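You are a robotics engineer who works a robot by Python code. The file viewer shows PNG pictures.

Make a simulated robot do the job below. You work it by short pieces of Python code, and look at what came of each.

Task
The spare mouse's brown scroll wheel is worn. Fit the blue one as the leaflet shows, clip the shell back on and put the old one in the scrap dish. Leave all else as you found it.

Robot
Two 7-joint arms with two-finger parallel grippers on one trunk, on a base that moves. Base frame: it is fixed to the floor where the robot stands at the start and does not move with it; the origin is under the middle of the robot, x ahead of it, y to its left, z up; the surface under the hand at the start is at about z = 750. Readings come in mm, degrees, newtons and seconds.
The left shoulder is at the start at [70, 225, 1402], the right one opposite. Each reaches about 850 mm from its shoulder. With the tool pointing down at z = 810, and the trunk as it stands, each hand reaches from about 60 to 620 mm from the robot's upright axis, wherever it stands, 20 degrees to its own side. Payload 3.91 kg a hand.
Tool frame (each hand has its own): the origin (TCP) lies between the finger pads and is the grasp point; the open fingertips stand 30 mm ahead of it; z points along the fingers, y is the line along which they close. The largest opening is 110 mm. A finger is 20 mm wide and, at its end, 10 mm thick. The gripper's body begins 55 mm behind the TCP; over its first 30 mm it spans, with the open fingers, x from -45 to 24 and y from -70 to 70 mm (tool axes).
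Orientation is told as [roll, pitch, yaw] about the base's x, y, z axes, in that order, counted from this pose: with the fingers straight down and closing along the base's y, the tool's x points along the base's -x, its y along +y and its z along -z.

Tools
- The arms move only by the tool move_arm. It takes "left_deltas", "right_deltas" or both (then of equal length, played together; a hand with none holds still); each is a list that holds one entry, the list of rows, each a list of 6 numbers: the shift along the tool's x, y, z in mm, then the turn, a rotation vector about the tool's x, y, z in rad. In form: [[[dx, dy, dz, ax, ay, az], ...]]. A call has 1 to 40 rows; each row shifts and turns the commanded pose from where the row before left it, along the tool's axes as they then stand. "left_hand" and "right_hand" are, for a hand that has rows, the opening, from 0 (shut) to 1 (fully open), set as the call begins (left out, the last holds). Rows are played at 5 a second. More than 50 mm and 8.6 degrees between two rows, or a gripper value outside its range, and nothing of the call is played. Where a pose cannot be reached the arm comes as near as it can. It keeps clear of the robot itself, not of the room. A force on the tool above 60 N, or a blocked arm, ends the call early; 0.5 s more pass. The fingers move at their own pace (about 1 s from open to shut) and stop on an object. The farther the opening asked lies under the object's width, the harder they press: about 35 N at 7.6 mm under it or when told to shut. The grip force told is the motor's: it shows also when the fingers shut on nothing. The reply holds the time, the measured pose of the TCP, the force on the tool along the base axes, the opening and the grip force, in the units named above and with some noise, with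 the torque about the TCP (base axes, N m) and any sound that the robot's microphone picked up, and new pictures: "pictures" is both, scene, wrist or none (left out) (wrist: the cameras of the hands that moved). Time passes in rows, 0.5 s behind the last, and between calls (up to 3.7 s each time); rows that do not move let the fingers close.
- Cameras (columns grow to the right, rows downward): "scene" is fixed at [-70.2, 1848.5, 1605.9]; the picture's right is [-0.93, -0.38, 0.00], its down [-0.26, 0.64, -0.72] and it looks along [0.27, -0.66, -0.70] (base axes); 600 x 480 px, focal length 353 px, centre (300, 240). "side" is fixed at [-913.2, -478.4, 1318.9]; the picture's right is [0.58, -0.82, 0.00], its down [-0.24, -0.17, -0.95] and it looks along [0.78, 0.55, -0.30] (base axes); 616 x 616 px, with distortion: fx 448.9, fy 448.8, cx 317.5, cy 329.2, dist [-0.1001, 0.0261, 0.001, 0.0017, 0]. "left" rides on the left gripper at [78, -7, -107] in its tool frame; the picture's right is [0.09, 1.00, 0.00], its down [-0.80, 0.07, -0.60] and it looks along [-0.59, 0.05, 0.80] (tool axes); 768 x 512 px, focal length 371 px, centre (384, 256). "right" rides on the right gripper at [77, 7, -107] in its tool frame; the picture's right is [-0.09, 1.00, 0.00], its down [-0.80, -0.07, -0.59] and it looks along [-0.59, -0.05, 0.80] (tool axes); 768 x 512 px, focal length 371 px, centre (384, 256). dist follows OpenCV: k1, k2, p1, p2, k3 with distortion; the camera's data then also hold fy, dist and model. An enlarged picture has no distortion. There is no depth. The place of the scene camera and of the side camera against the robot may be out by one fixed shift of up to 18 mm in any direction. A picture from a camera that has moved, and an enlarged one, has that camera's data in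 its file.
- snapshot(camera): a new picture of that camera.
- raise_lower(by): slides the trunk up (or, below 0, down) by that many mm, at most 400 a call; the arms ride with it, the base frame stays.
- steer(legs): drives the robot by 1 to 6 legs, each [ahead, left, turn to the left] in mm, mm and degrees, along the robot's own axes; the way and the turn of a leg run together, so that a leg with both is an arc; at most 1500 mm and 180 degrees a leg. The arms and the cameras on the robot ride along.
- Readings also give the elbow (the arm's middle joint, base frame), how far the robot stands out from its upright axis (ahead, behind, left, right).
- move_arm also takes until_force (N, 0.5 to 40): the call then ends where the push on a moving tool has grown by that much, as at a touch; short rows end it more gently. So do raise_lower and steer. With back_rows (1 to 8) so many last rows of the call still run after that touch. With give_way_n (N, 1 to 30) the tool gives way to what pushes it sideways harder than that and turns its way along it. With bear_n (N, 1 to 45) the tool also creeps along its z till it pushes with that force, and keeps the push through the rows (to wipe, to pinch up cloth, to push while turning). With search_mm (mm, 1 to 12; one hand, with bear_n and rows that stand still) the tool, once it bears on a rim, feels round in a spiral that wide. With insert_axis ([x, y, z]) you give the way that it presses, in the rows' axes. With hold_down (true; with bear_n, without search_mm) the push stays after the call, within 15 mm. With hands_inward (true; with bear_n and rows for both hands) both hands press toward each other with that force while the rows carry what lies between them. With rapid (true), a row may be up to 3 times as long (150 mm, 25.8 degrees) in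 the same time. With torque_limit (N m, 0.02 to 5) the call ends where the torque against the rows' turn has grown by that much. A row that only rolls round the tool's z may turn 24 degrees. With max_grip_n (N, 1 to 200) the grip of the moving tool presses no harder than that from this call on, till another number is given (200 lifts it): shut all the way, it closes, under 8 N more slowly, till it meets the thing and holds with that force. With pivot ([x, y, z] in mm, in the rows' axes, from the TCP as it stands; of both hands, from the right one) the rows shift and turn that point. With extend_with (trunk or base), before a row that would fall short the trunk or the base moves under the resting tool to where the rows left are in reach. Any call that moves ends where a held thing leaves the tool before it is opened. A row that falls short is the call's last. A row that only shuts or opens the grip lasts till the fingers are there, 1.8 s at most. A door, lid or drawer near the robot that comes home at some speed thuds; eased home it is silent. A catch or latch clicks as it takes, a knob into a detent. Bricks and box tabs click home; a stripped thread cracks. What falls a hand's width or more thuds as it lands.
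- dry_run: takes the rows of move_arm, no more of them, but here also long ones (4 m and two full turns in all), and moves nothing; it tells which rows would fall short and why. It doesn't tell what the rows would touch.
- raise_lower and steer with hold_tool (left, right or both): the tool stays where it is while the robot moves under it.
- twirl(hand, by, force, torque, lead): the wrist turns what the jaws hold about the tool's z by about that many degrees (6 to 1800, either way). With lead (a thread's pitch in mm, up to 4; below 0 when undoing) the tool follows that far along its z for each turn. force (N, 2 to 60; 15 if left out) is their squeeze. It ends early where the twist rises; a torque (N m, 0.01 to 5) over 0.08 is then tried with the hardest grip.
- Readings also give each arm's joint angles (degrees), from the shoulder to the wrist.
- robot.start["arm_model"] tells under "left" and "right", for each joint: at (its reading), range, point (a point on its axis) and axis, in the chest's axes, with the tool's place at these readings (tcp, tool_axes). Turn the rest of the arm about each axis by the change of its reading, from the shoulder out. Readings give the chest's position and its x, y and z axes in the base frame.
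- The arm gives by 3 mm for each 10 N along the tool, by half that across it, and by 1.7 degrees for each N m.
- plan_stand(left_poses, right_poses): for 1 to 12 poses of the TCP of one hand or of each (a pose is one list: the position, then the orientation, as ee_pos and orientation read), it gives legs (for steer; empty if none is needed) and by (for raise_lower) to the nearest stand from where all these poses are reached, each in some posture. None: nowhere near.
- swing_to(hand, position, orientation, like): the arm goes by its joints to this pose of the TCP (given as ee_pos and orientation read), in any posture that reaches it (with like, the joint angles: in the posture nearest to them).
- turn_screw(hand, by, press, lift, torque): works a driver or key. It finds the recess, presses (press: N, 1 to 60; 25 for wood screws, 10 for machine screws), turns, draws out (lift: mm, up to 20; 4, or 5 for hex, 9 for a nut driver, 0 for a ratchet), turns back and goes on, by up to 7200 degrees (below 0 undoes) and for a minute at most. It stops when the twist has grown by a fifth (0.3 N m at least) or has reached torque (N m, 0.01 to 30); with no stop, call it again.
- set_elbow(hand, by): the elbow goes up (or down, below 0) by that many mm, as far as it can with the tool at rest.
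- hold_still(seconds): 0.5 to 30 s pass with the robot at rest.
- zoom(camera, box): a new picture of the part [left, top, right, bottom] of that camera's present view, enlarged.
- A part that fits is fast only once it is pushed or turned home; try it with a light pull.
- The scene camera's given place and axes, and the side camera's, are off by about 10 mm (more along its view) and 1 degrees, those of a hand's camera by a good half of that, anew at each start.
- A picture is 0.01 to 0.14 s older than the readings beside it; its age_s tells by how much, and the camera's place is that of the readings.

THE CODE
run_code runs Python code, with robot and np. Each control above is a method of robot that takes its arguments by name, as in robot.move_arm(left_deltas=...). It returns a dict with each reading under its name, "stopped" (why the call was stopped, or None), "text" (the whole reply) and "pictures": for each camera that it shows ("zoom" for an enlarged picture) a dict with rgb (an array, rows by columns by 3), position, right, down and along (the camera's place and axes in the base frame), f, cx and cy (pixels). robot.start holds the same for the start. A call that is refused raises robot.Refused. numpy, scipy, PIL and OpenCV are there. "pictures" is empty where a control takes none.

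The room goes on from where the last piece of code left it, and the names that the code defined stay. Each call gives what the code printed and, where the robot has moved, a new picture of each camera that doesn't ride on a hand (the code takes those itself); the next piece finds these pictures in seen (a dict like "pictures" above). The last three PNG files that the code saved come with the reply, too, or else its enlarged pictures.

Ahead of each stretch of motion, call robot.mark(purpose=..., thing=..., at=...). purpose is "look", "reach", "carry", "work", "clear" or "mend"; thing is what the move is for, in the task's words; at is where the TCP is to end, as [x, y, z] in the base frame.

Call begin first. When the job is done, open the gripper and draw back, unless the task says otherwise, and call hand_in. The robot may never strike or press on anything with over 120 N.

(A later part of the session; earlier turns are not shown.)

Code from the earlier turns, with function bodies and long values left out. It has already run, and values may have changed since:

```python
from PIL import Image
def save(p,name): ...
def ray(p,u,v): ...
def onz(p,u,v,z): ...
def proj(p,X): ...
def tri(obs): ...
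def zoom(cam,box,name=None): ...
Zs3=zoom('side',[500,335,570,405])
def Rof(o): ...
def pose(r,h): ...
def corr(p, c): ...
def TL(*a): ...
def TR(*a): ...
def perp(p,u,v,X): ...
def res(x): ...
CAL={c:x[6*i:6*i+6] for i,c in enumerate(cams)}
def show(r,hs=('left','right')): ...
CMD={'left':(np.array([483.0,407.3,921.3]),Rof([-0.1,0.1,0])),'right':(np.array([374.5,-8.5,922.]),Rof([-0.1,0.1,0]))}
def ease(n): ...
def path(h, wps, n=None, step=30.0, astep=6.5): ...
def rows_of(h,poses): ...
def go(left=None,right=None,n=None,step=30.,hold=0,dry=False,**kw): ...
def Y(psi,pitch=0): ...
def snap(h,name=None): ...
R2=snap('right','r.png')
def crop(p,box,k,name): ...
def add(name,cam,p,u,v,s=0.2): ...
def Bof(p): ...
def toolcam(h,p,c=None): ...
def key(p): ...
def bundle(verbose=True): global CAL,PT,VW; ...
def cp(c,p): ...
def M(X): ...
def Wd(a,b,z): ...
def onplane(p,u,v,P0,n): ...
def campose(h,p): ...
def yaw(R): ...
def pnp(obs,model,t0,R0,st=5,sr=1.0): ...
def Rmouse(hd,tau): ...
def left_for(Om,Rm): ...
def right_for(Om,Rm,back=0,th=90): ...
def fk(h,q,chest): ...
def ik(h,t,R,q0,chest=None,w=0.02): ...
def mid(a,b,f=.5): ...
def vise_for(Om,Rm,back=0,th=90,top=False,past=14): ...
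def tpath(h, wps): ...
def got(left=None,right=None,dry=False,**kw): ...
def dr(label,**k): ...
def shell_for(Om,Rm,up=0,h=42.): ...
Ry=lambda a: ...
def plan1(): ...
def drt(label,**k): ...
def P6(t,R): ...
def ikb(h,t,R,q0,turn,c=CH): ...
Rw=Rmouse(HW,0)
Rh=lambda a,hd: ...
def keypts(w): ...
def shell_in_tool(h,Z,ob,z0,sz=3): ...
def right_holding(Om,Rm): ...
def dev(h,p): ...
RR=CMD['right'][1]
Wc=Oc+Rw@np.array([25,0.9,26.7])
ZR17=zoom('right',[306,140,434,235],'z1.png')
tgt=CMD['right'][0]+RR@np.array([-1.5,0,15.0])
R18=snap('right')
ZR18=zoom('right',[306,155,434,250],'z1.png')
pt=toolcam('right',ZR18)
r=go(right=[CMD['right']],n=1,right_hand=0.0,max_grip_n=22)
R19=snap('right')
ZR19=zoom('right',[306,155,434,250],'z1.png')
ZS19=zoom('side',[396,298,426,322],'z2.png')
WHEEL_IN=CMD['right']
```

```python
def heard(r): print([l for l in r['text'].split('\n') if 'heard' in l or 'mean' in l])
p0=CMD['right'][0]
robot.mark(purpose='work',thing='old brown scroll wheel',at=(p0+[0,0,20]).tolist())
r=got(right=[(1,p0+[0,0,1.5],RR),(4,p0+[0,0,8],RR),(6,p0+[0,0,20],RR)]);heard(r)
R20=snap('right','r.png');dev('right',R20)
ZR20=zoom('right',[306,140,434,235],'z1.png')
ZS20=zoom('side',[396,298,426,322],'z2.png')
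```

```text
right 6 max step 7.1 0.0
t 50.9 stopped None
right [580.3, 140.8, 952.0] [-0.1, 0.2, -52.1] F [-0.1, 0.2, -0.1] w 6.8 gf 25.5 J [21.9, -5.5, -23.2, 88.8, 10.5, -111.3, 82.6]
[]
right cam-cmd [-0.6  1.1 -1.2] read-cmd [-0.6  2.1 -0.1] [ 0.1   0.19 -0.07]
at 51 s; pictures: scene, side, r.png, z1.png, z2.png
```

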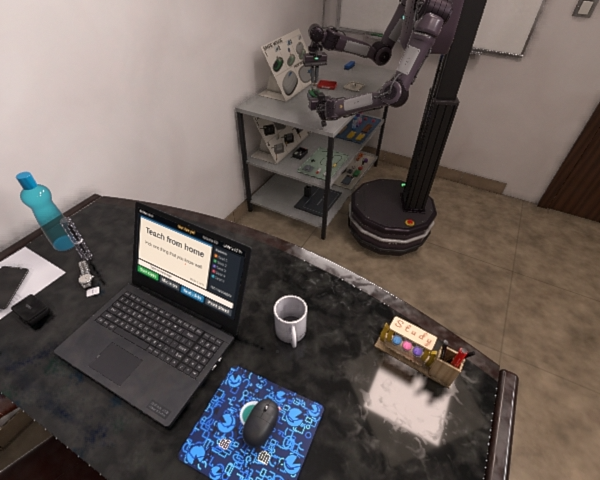

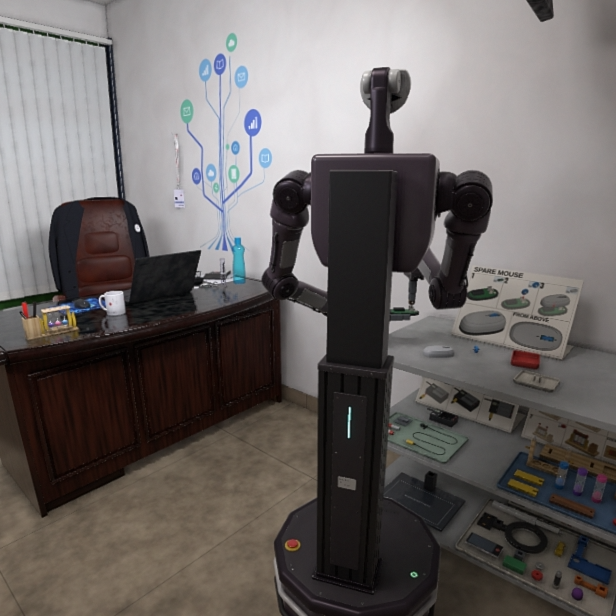

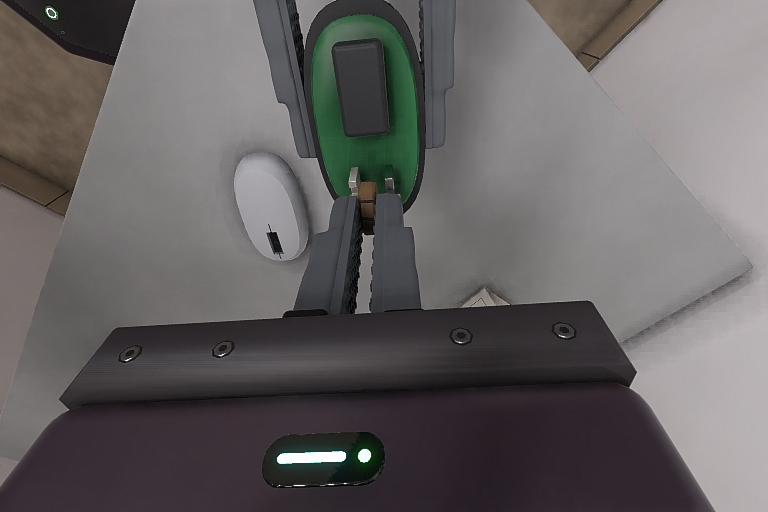

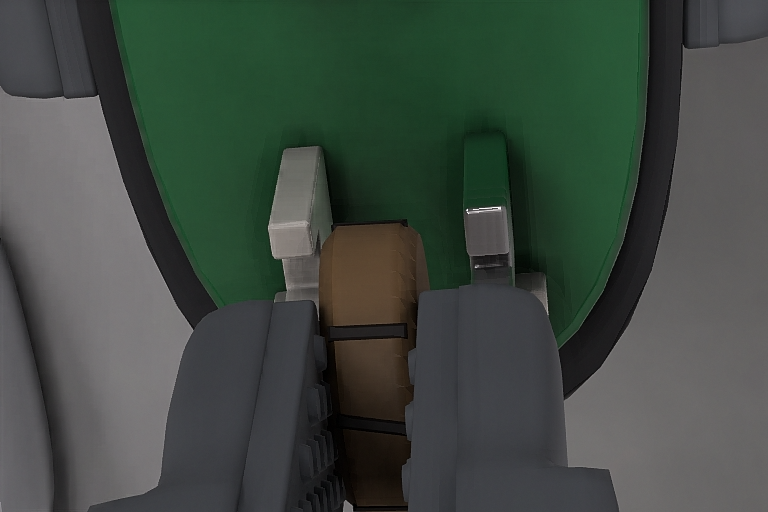

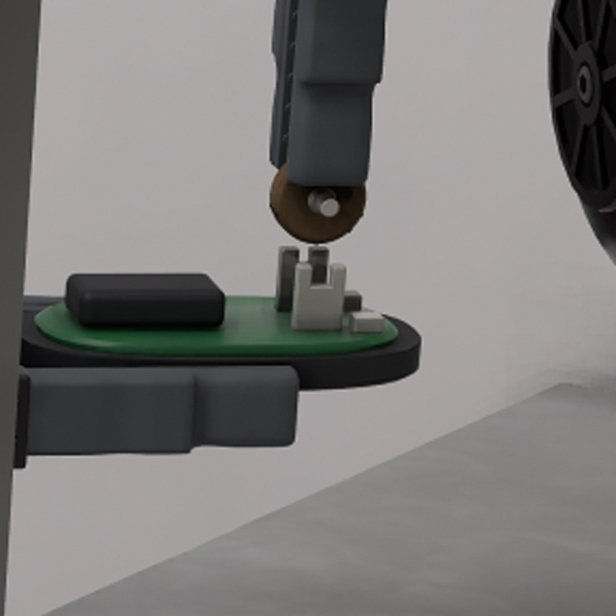

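```python
ps=cp('side',Zs3)
for z in (766,770): print([onz(ps,*uv,z)[:2].round() for uv in [(122,140),(347,170),(340,258),(97,222)]])
pr2=cp('right',R2);print('R2 dish',onz(pr2,37,280,750).round(),onz(pr2,24,292,768).round(),onz(pr2,8,196,750).round())
pc=CMD['right'][0]
Rw_=[(1,pc+[2,-8,1],RR),(4,np.array([594,50,945.]),RR),(11,np.array([638,-200,868.]),Y(-48)),(14,np.array([645,-260,838.]),Y(-45))]
got(right=Rw_,dry=True)
robot.mark(purpose='carry',thing='old brown scroll wheel to the scrap dish',at=[646,-264,803])
r=got(right=Rw_);heard(r)
R21=snap('right','r.png');dev('right',R21)
ZS21=zoom('side',[495,325,560,385],'z2.png')
```

```text
[array([ 698., -215.]), array([ 715., -300.]), array([ 608., -315.]), array([ 593., -228.])]
[array([ 687., -217.]), array([ 703., -302.]), array([ 597., -316.]), array([ 582., -230.])]
R2 dish [ 694. -217.  750.] [ 695. -217.  768.] [ 593. -230.  750.]
right 14 max step 42.5 1.0
every row is in reach
right 14 max step 42.5 1.0
t 54.7 stopped None
right [643.8, -258.3, 838.4] [-0.1, -0.1, -45.3] F [0.7, 0.4, 0.2] w 6.8 gf 25.0 J [12.2, 7.2, 30.2, 81.3, -3.0, -95.3, 34.1]
[]
right cam-cmd [-1.7  2.9 -0.8] read-cmd [-1.2  1.7  0.4] [-0.17  0.18 -0.15]
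at 55 s; pictures: scene, side, r.png, z2.png
```

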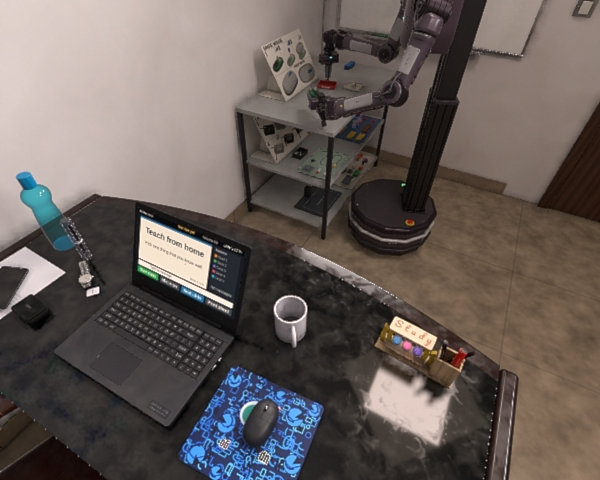

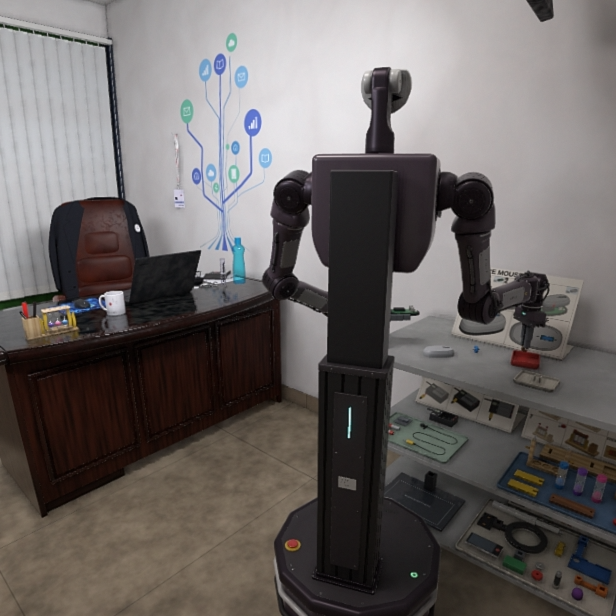

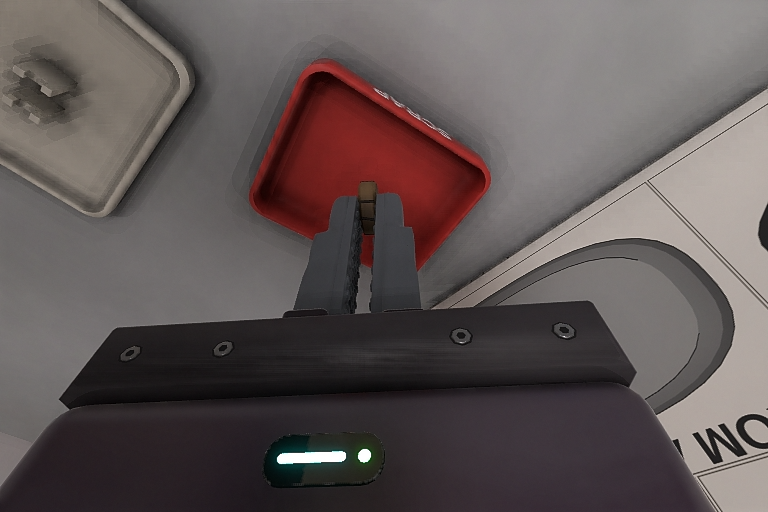

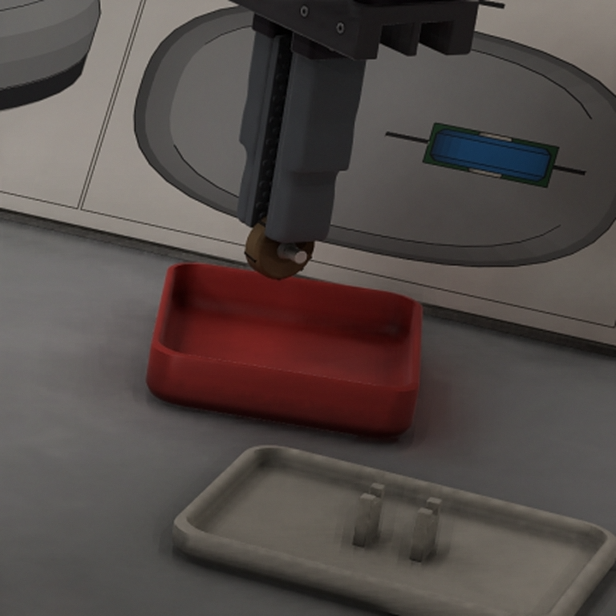

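```python
pr=corr(R21,CAL['right'])
cs=[onz(pr,*uv,769) for uv in [(320,58),(493,180),(247,202)]];print(cs)
DC=(cs[1]+cs[2])/2;print(DC)
dn=np.array([DC[0]+1,DC[1]-2,802.])
BW=np.array([644.0,-95.8,762.]);PSI=37.2
preb=BW+[0,0,35.3+17]
Rw2=[(2,dn,Y(-45)),(4,dn+[0,3,17],Y(-41)),(16,preb+[0,-4,2],Y(33)),(17,preb,Y(PSI))]
drt('dish+blue',right=[(4,dn,Y(-45))]+[(k+4,p,R) for k,p,R in Rw2])
```

```text
[array([ 590.55187319, -228.07422044,  769.        ]), array([ 692.69429095, -217.30657383,  769.        ]), array([ 599.45992684, -312.94671742,  769.        ])]
[ 646.07710889 -265.12664563  769.        ]
dish+blue -> every row is in reach
at 55 s; pictures: scene, side
```

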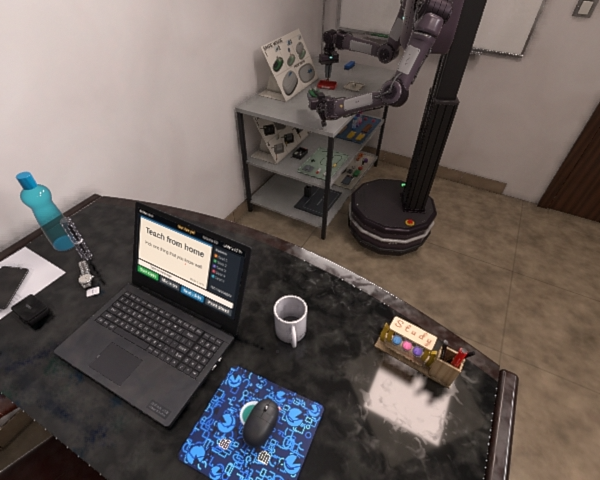

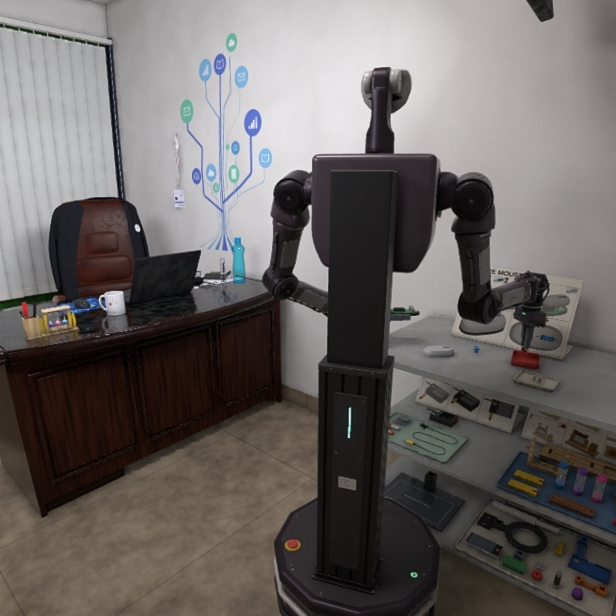

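```python
r=go(right=[(dn,Y(-45))],n=4);heard(r)
robot.mark(purpose='clear',thing='old brown scroll wheel',at=(dn+[0,3,17]).tolist())
r=got(right=[(2,dn,Y(-45)),(4,dn+[0,3,17],Y(-42))],right_hand=26/110);heard(r)
robot.mark(purpose='reach',thing='blue scroll wheel',at=(BW+[0,0,35.3]).tolist())
r=got(right=[(1,dn+[0,9,19],Y(-38)),(12,preb+[0,-4,2],Y(33)),(13,preb,Y(PSI))]);heard(r)
R22=snap('right','r.png');dev('right',R22)
ZR22=zoom('right',[306,140,434,235],'z1.png')
ZS22=zoom('side',[460,330,492,362],'z2.png')
```

```text
t 55.9 stopped None
right [646.3, -266.3, 803.7] [-0.1, -0.1, -45.2] F [0.8, -0.3, -0.3] w 6.8 gf 25.2 J [12.9, 8.1, 30.7, 74.4, -3.0, -89.4, 33.4]
[]
right 4 max step 11.9 1.5
t 57.6 stopped None
right [645.4, -264.0, 819.9] [0.1, 0.0, -42.2] F [1.0, -0.1, 0.2] w 26.0 gf 0.0 J [12.7, 7.6, 31.2, 77.6, -4.4, -92.1, 31.4]
[]
right 13 max step 18.3 6.5
t 60.6 stopped None
right [643.2, -94.9, 815.3] [-0.2, 0.2, 36.9] F [0.3, -0.3, -0.2] w 26.0 gf 0.0 J [13.7, 2.9, 15.1, 77.7, -33.0, -91.9, -2.5]
[]
right cam-cmd [-0.6  0.5  0.8] read-cmd [-0.8  0.9  1. ] [-0.29  0.01 -0.23]
at 61 s; pictures: scene, side, r.png, z1.png, z2.png
```

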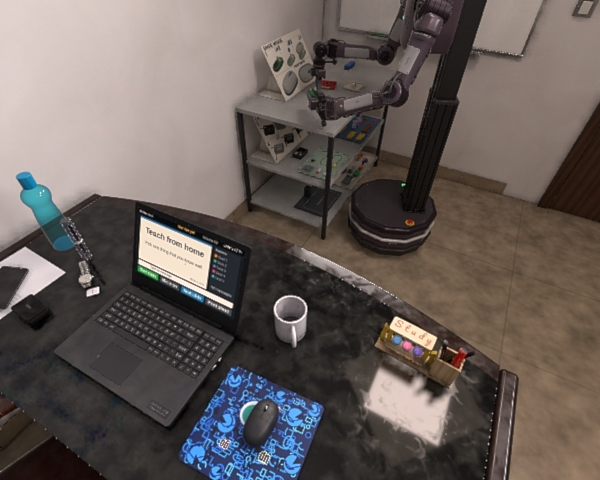

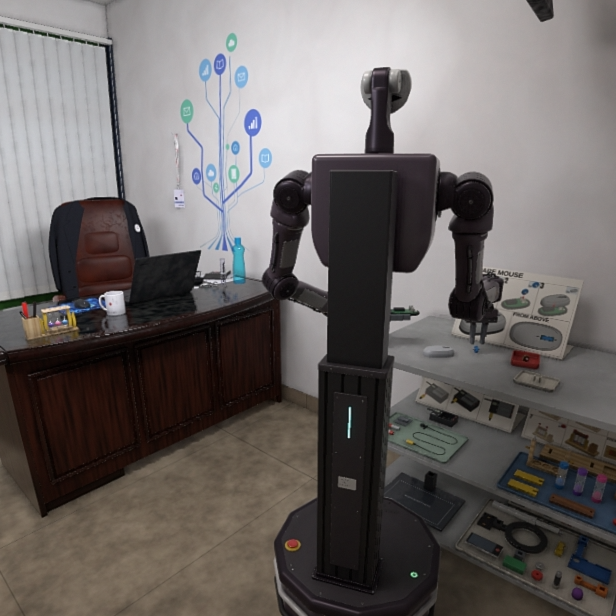

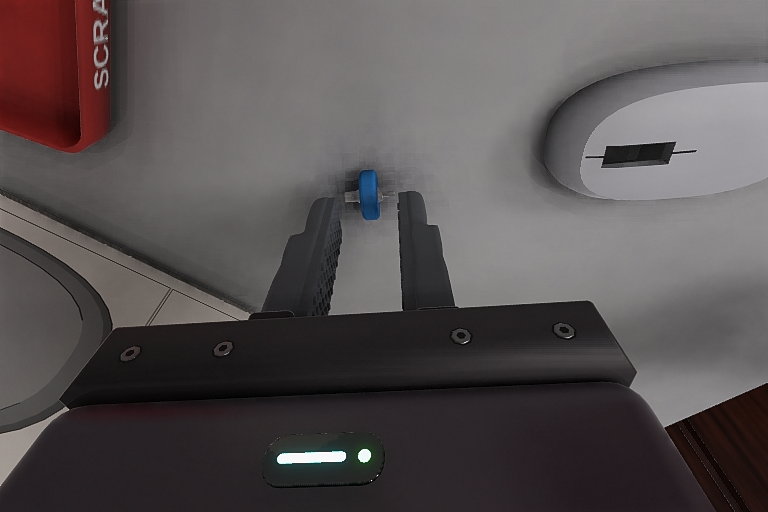

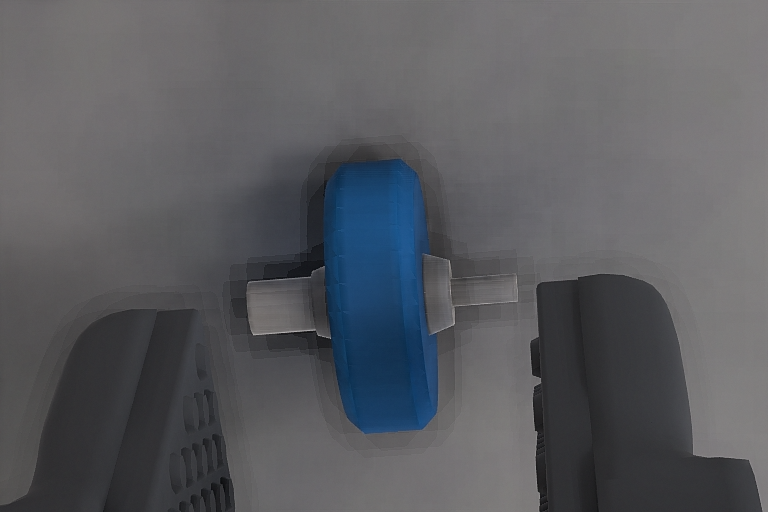

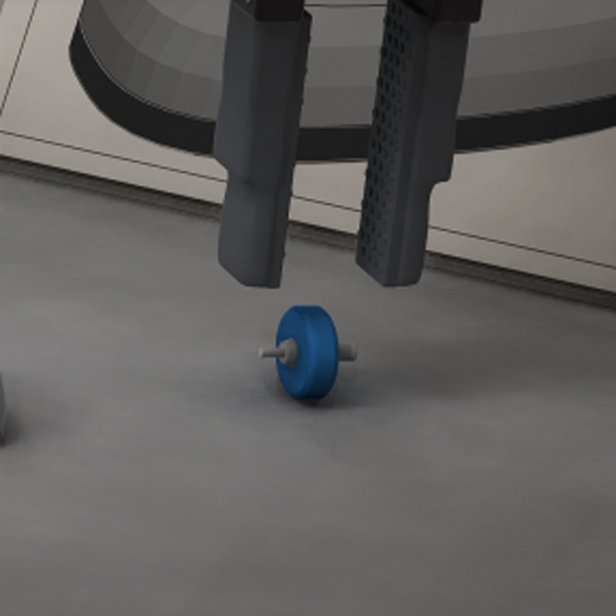

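```python
pt=toolcam('right',ZR22)
for z in (51,52,53):
    a=onz(pt,248,308,z);b=onz(pt,517,288,z);print(z,a.round(2),b.round(2),np.linalg.norm(a-b).round(2))
ps=cp('side',ZS22);t,R=np.array([643.3,-95.1,815.2]),Y(36.95)
for nm,X in {'Lnear':[9.5,13,30],'Lfar':[-9.5,23,30],'Rnear':[9.5,-13,30],'Rfar':[-9.5,-13,30],'c52':[-1,-0.8,52]}.items(): print(nm,proj(ps,t+R@np.array(X)).round(1))
```

```text
51 [ -1.31 -13.15  51.  ] [-1.37 11.49 51.  ] 24.64
52 [ -1.82 -13.32  52.  ] [-1.88 11.47 52.  ] 24.79
53 [ -2.33 -13.49  53.  ] [-2.4  11.46 53.  ] 24.94
Lnear [285.  279.7]
Lfar [220.5 255.6]
Rnear [383.2 278.6]
Rfar [355.1 254.2]
c52 [312.3 344.2]
at 61 s; pictures: none, as the robot has not moved
```

```python
RB=CMD['right'][1]
tgt=CMD['right'][0]+RB@np.array([-1.6,-0.7,16.8])
r=go(right=[(tgt,Y(PSI+0.1))],n=3,right_hand=18/110)
R23=snap('right');dev('right',R23)
ZR23=zoom('right',[306,155,434,250],'z1.png')
ZS23=zoom('side',[460,330,492,362],'z2.png')
```

```text
t 62.0 stopped None
right [645.4, -95.4, 796.8] [-0.3, 0.2, 37.3] F [-0.3, 0.1, 0.4] w 23.0 gf 0.0 J [14.0, 4.4, 13.4, 74.2, -32.2, -88.4, -2.4]
right cam-cmd [ 0.6  0.  -1.8] read-cmd [-0.3 -0.  -0.7] [-0.26 -0.05  0.03]
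at 62 s; pictures: scene, side, z1.png, z2.png
```

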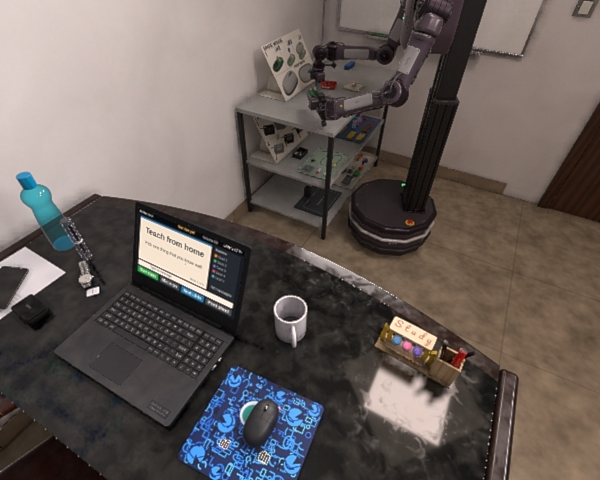

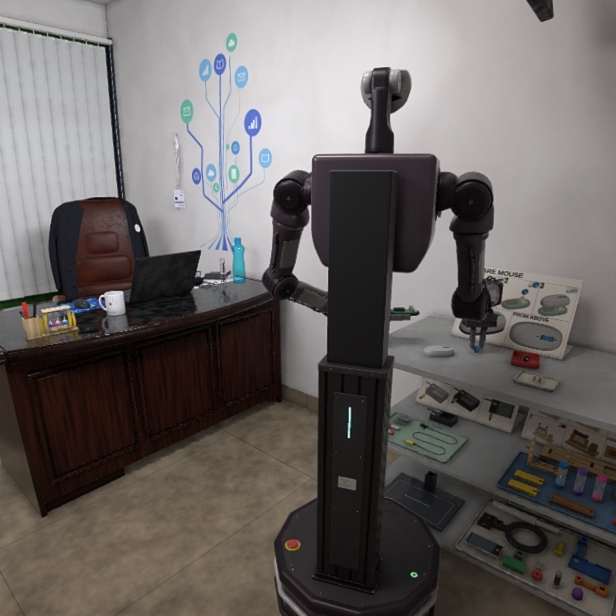

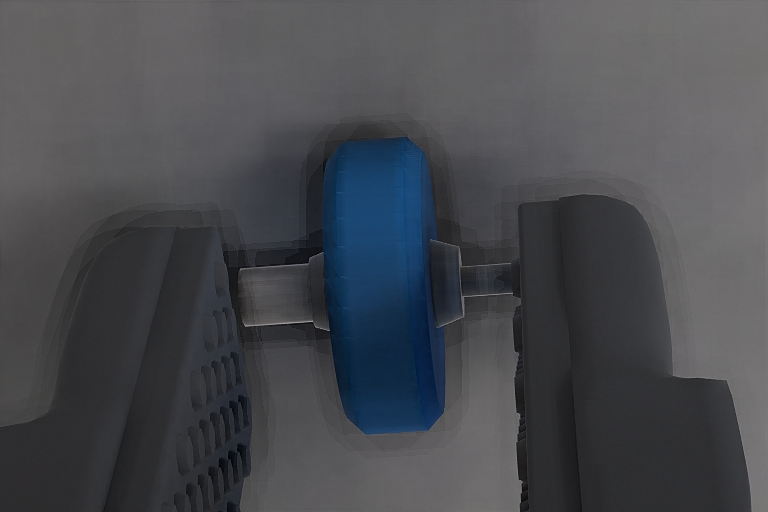

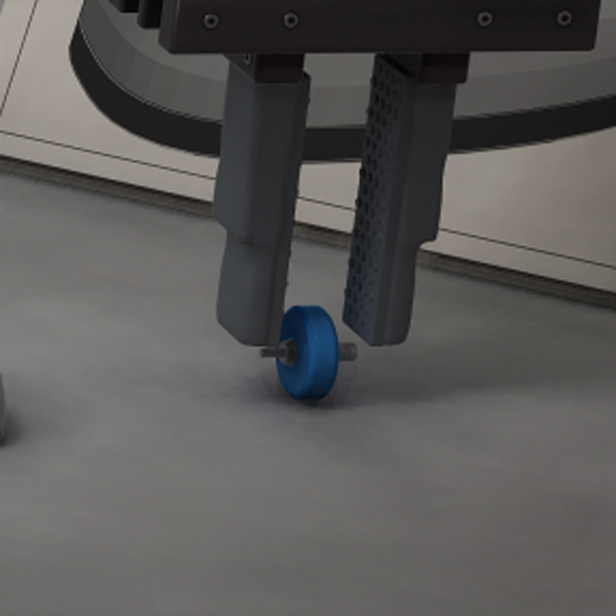

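```python
r=go(right=[CMD['right']],n=1,right_hand=0.0,max_grip_n=25);heard(r)
R24=snap('right');dev('right',R24)
ZR24=zoom('right',[306,155,434,250],'z1.png')
ZS24=zoom('side',[460,330,492,362],'z2.png')
pb_=CMD['right'][0];RB=CMD['right'][1]
ins=WHEEL_IN[0]+np.array([0,0,9.])
Rw_=[(2,pb_+[0,1,14],Y(33)),(7,pb_+[-8,25,30],Y(-2)),(12,np.array([612,20,900.]),Y(-37)),(16,np.array([590,105,953.]),Y(-52)),(18,ins+[0,0,11],RR),(21,ins,RR)]
got(right=Rw_,dry=True)
print([t.round().tolist() for t,R in tpath('right',Rw_)])
```

```text
t 63.0 stopped None
right [645.0, -95.2, 796.9] [-0.2, 0.3, 37.3] F [0.1, -0.8, -0.4] w 6.9 gf 26.2 J [14.1, 4.4, 13.5, 74.2, -32.2, -88.6, -2.5]
['left_mean force: [0.06, 0.07, -0.02]', 'right_mean force: [-0.02, -0.06, 0.0]']
right cam-cmd [-1.4 -0.4 -0.3] read-cmd [-0.7  0.2 -0.6] [-0.22  0.19  0.13]
right 21 max step 28.7 7.0
every row is in reach
[[646.0, -95.0, 805.0], [646.0, -94.0, 811.0], [645.0, -93.0, 815.0], [644.0, -89.0, 818.0], [642.0, -84.0, 820.0], [640.0, -78.0, 823.0], [638.0, -70.0, 827.0], [634.0, -59.0, 836.0], [629.0, -43.0, 850.0], [624.0, -22.0, 867.0], [618.0, -1.0, 884.0], [612.0, 20.0, 900.0], [606.0, 41.0, 916.0], [601.0, 63.0, 933.0], [595.0, 85.0, 947.0], [590.0, 105.0, 953.0], [584.0, 126.0, 953.0], [581.0, 139.0, 952.0], [581.0, 139.0, 950.0], [581.0, 139.0, 946.0], [581.0, 139.0, 941.0]]
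at 63 s; pictures: scene, side, z1.png, z2.png
```

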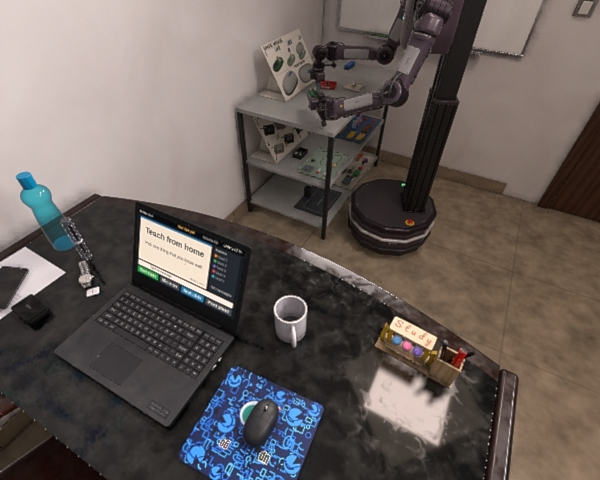

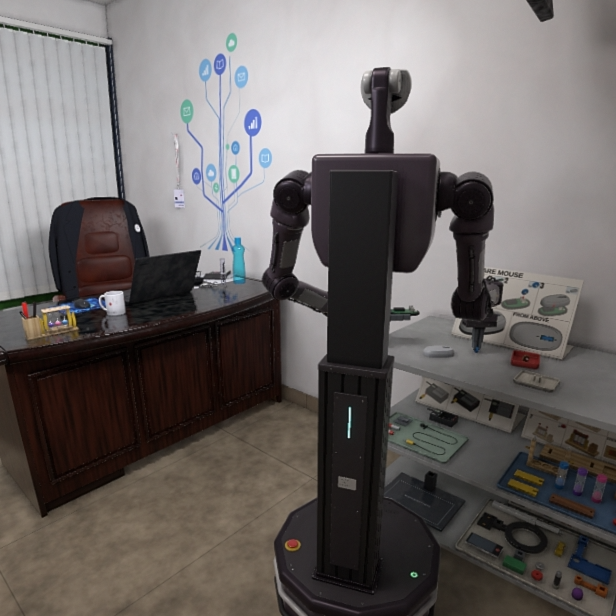

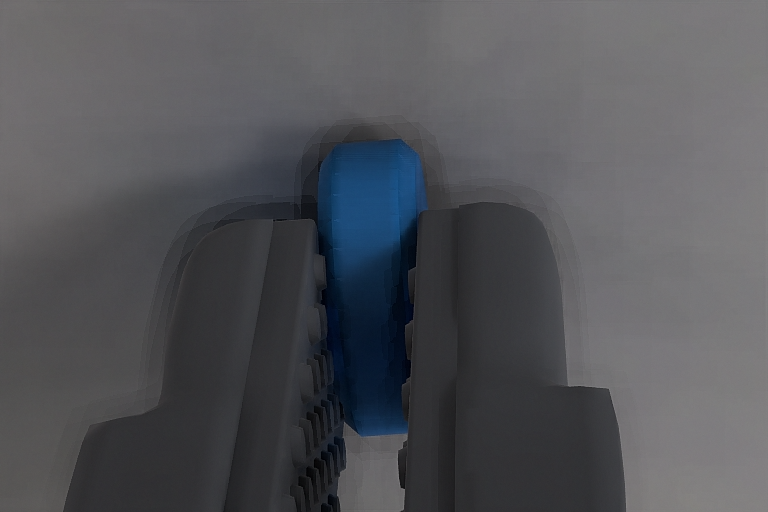

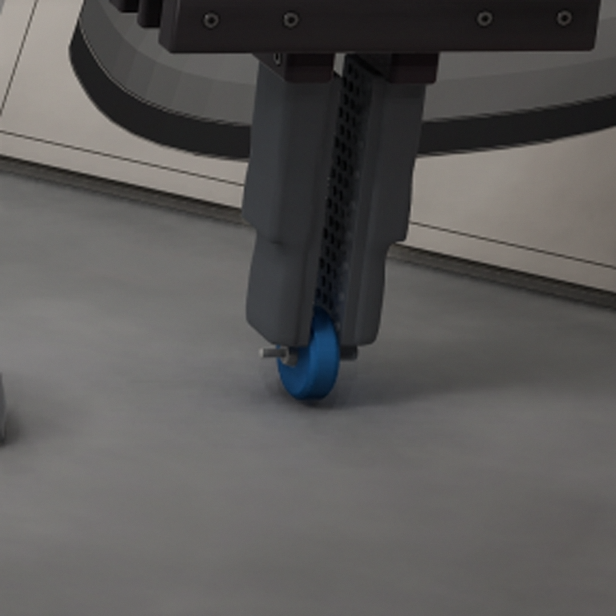

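```python
ins=WHEEL_IN[0]+np.array([0,0,8.5])
Rw_=[(2,pb_+[0,1,14],Y(33)),(7,pb_+[-8,25,30],Y(-2)),(12,np.array([612,20,900.]),Y(-37)),(16,np.array([590,105,954.]),Y(-52)),(18,ins+[0.3,-1,12],RR),(19,ins+[0,0,9],RR),(22,ins,RR)]
robot.mark(purpose='carry',thing='blue scroll wheel into the cradle',at=WHEEL_IN[0].tolist())
r=got(right=Rw_);heard(r)
R25=snap('right');dev('right',R25)
ZR25=zoom('right',[306,155,434,250],'z1.png')
ZS25=zoom('side',[396,298,426,322],'z2.png')
```

```text
right 22 max step 29.0 7.0
t 68.3 stopped None
right [583.3, 139.3, 941.8] [-0.2, 0.0, -51.8] F [-0.4, -0.5, -0.6] w 6.9 gf 26.6 J [21.7, -5.2, -23.8, 87.5, 12.5, -109.8, 80.9]
[]
right cam-cmd [0.5 1.7 1.3] read-cmd [2.4 0.6 1.2] [-0.01  0.17  0.13]
at 68 s; pictures: scene, side, z1.png, z2.png
```

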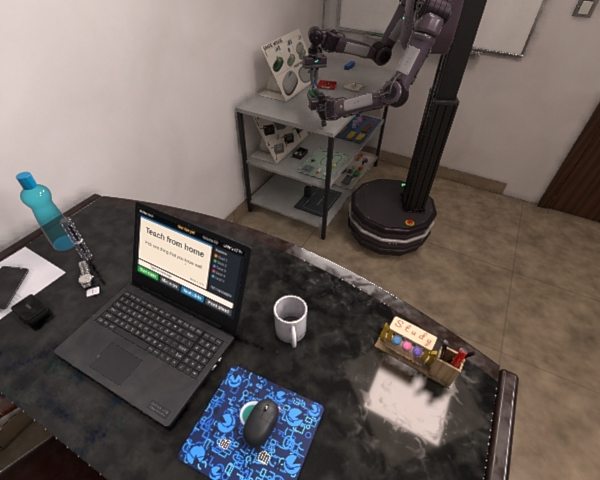

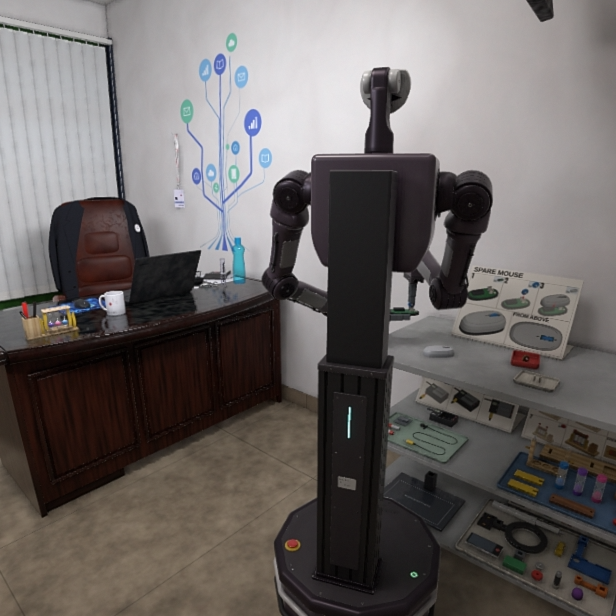

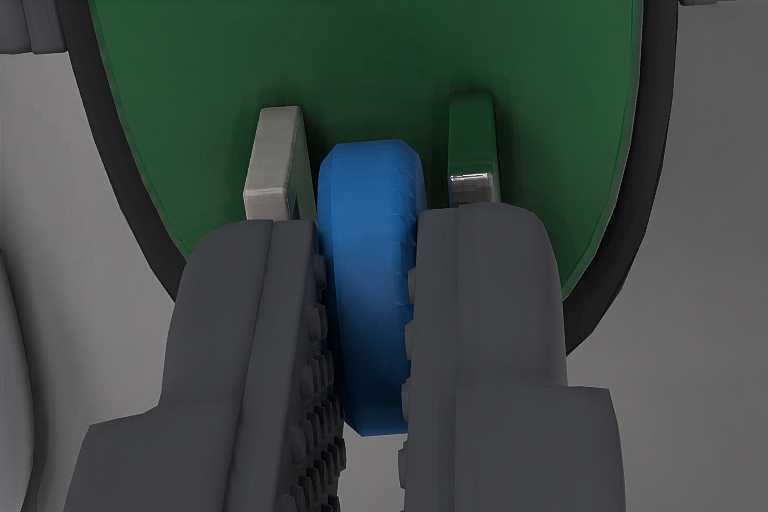

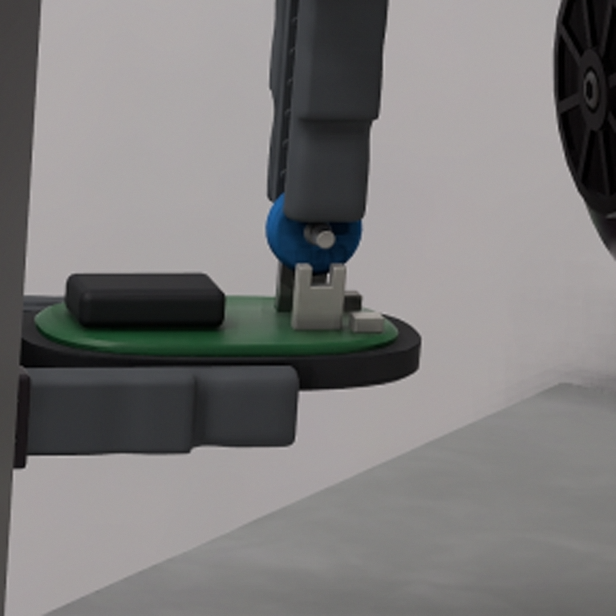

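```python
def posts_xy(Z,uvs,z): 
    p=toolcam('right',Z);return np.array([onz(p,*uv,z)[:2] for uv in uvs])
zb=35.3+15.7   # foot of the posts when seated
ref=posts_xy(ZR19,[(286,152),(486,138)],zb);print(ref.round(2))
ref18=posts_xy(ZR18,[(294,157.5),(492,143)],zb);print('open',ref18.round(2))
print('old up',(posts_xy(ZR20,[(303,147),(484,134)],zb+20)-ref).round(2))
now=posts_xy(ZR25,[(281,107),(472,93)],zb+11.2);print((now-ref).round(2))
top18=posts_xy(ZR18,[(280,251),(490,237)],35.3-2.6);top=posts_xy(ZR25,[(266,189),(472,176)],35.3-2.6+11.2)
print('tops',top18.round(2),top.round(2))
ps=cp('side',ZS25)
X=Wc+Rw@np.array([0,-12.4,0])
for d in ([0,0,0],[0,0,11.2],[1,0,0],[0,1,0]): print(d,(proj(ps,X+Rw@np.array(d,float))-proj(ps,X)).round(2))
```

```text
[[ 5.8  -8.66]
 [ 5.64  9.22]]
open [[ 5.21 -8.02]
 [ 5.11  9.71]]
old up [[-0.48  0.12]
 [-0.49 -0.1 ]]
[[-0.65 -1.4 ]
 [-0.61 -1.29]]
tops [[ 5.67 -7.81]
 [ 5.5   9.42]] [[ 5.83 -9.87]
 [ 5.55  7.96]]
[0, 0, 0] [0. 0.]
[0, 0, 11.2] [  2.86 -40.54]
[1, 0, 0] [ 3.69 -0.04]
[0, 1, 0] [-0.97 -0.98]
at 68 s; pictures: none, as the robot has not moved
```

```python
tgt=CMD['right'][0]+RR@np.array([-0.1,-1.2,4.5])
r=go(right=[(tgt,RR)],n=2);heard(r)
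R26=snap('right');dev('right',R26)
ZR26=zoom('right',[306,155,434,250],'z1.png')
ZS26=zoom('side',[396,298,426,322],'z2.png')
```

```text
t 69.1 stopped None
right [578.7, 139.0, 935.7] [-0.3, 0.0, -51.8] F [-0.3, 0.4, -0.6] w 6.9 gf 25.9 J [21.1, -5.1, -24.0, 87.4, 12.6, -109.1, 80.9]
[]
right cam-cmd [-1.6  1.4 -0.9] read-cmd [-1.3  1.1 -0.4] [0.1  0.17 0.19]
at 69 s; pictures: scene, side, z1.png, z2.png
```

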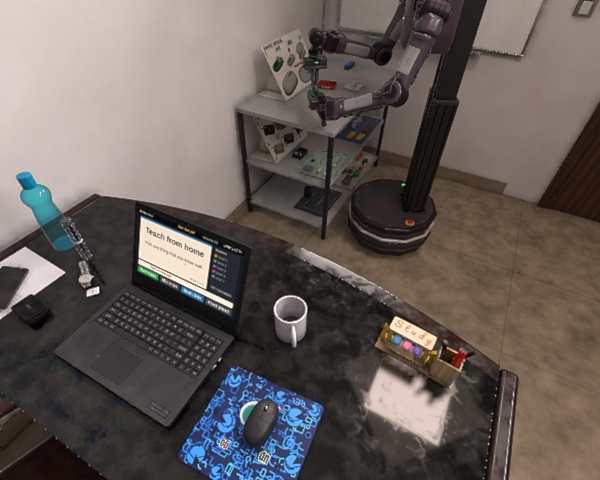

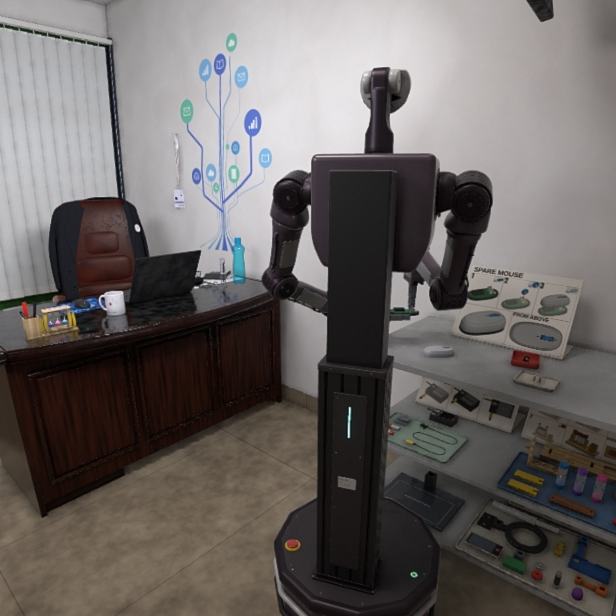

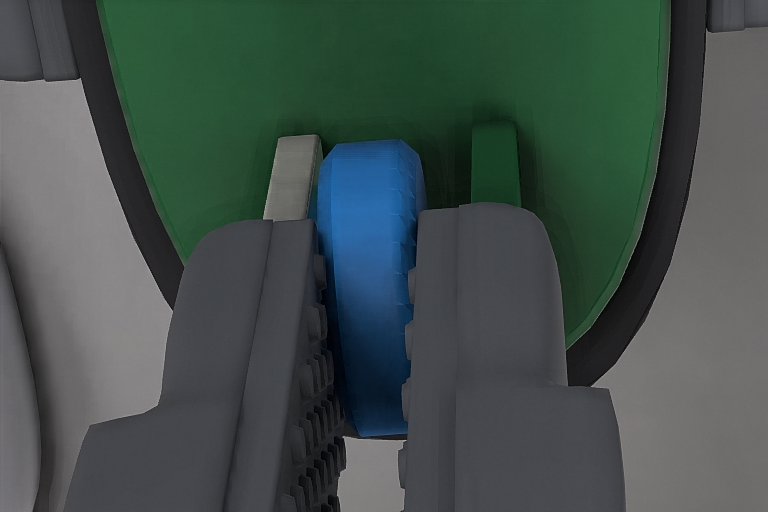

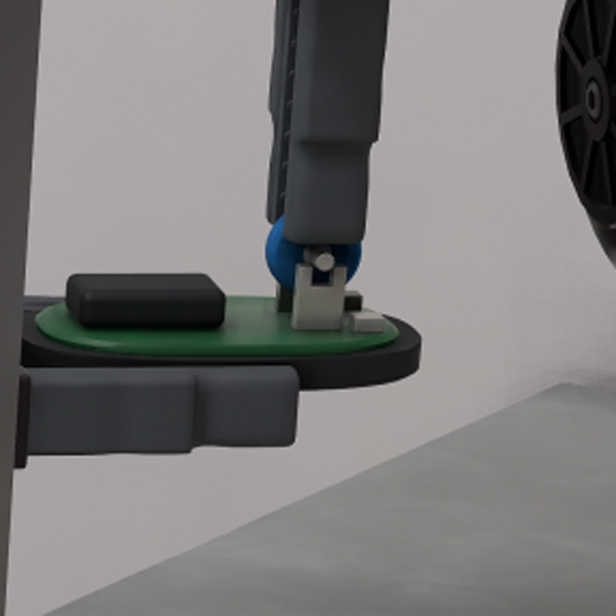

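```python
now=posts_xy(ZR26,[(298,135.5),(494,122)],zb+5.1);print((now-ref).round(2))
def side_by_side(Zs,box,k,name):
    ims=[Image.fromarray(Z['rgb']).crop(box) for Z in Zs];ims=[i.resize((i.width*k,i.height*k),Image.BICUBIC) for i in ims]
    W=Image.new('RGB',(sum(i.width for i in ims),ims[0].height))
    x=0
    for i in ims: W.paste(i,(x,0));x+=i.width
    W.save(name)
side_by_side([ZS19,ZS26],(270,225,370,335),5,'z1.png')
```

```text
[[-0.85  0.61]
 [-0.88  0.69]]
at 69 s; pictures: z1.png
```

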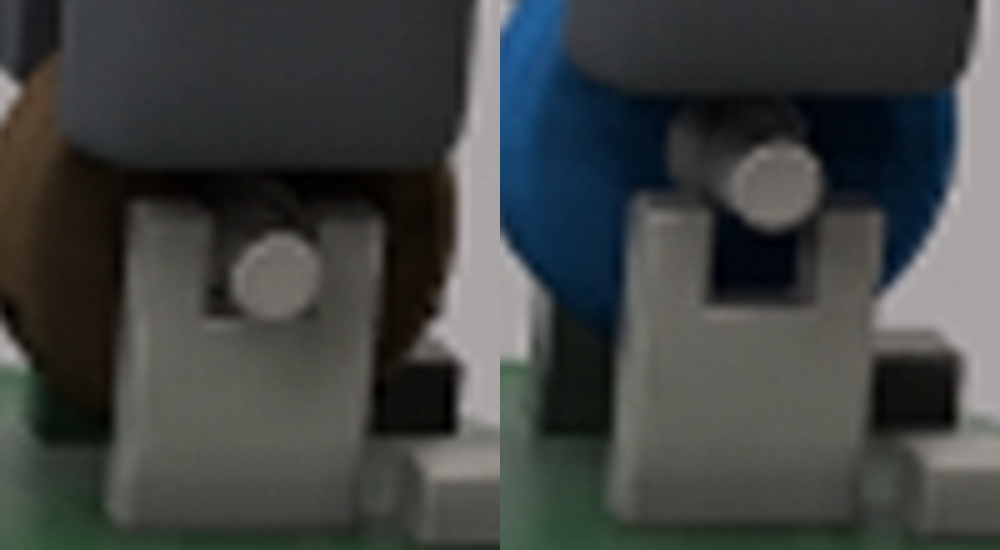

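```python
p1=CMD['right'][0]+RR@np.array([-0.55,0.45,0.3])
robot.mark(purpose='work',thing='blue scroll wheel into the cradle',at=(p1+[0,0,-5]).tolist())
r=got(right=[(1,p1,RR),(2,p1+[0,0,-0.7],RR),(8,p1+[0,0,-7.0],RR)],until_force=3.0);heard(r)
R27=snap('right')
ZR27=zoom('right',[306,155,434,250],'z1.png')
ZS27=zoom('side',[396,298,426,322],'z2.png')
side_by_side([ZS19,ZS27],(270,225,370,335),5,'z3.png')
print(r['text'])
```

```text
right 8 max step 1.3 0.0
t 71.0 stopped None
right [582.2, 139.4, 931.2] [-0.2, 0.1, -51.8] F [-0.5, 0.5, 1.6] w 6.9 gf 25.8 J [20.9, -5.2, -23.8, 86.8, 12.6, -108.3, 80.6]
[]
time: 71.0
left_ee_pos: [555.4, 172.6, 865.7]
left_orientation: [-105.7, -89.7, 53.5]
left_wrist_force: [0.5, 0.2, -0.1]
left_wrist_torque: [0.04, 0.04, 0.02]
left_grip_width: 56.8
left_finger_force: 34.8
left_joint angles: [16.6, 19.6, -38.7, 64.4, -36.9, 34.0, 6.9]
left_elbow: [136.1, 390.4, 1031.7]
right_ee_pos: [582.2, 139.4, 931.2]
right_orientation: [-0.2, 0.1, -51.8]
right_wrist_force: [-0.5, 0.5, 1.6]
right_wrist_torque: [0.0, -0.01, 0.01]
right_grip_width: 6.9
right_finger_force: 25.8
right_joint angles: [20.9, -5.2, -23.8, 86.8, 12.6, -108.3, 80.6]
right_elbow: [308.3, -79.0, 1029.5]
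right joints allow a turn about the tool's z of: [120.0, -30.0]
trunk travel left (down, up): [-797.0, 143.0]
robot x, y, heading: [70.1, 45.9, 16.9]
stands out: [579.0, 265.0, 393.0, 284.0]
chest position: [73.0, 45.8, 1301.6]
chest axes: [[0.9572, 0.2893, -0.0038], [-0.2893, 0.9572, -0.0006], [0.0035, 0.0016, 1.0]]
at 71 s; pictures: scene, side, z1.png, z2.png, z3.png
```

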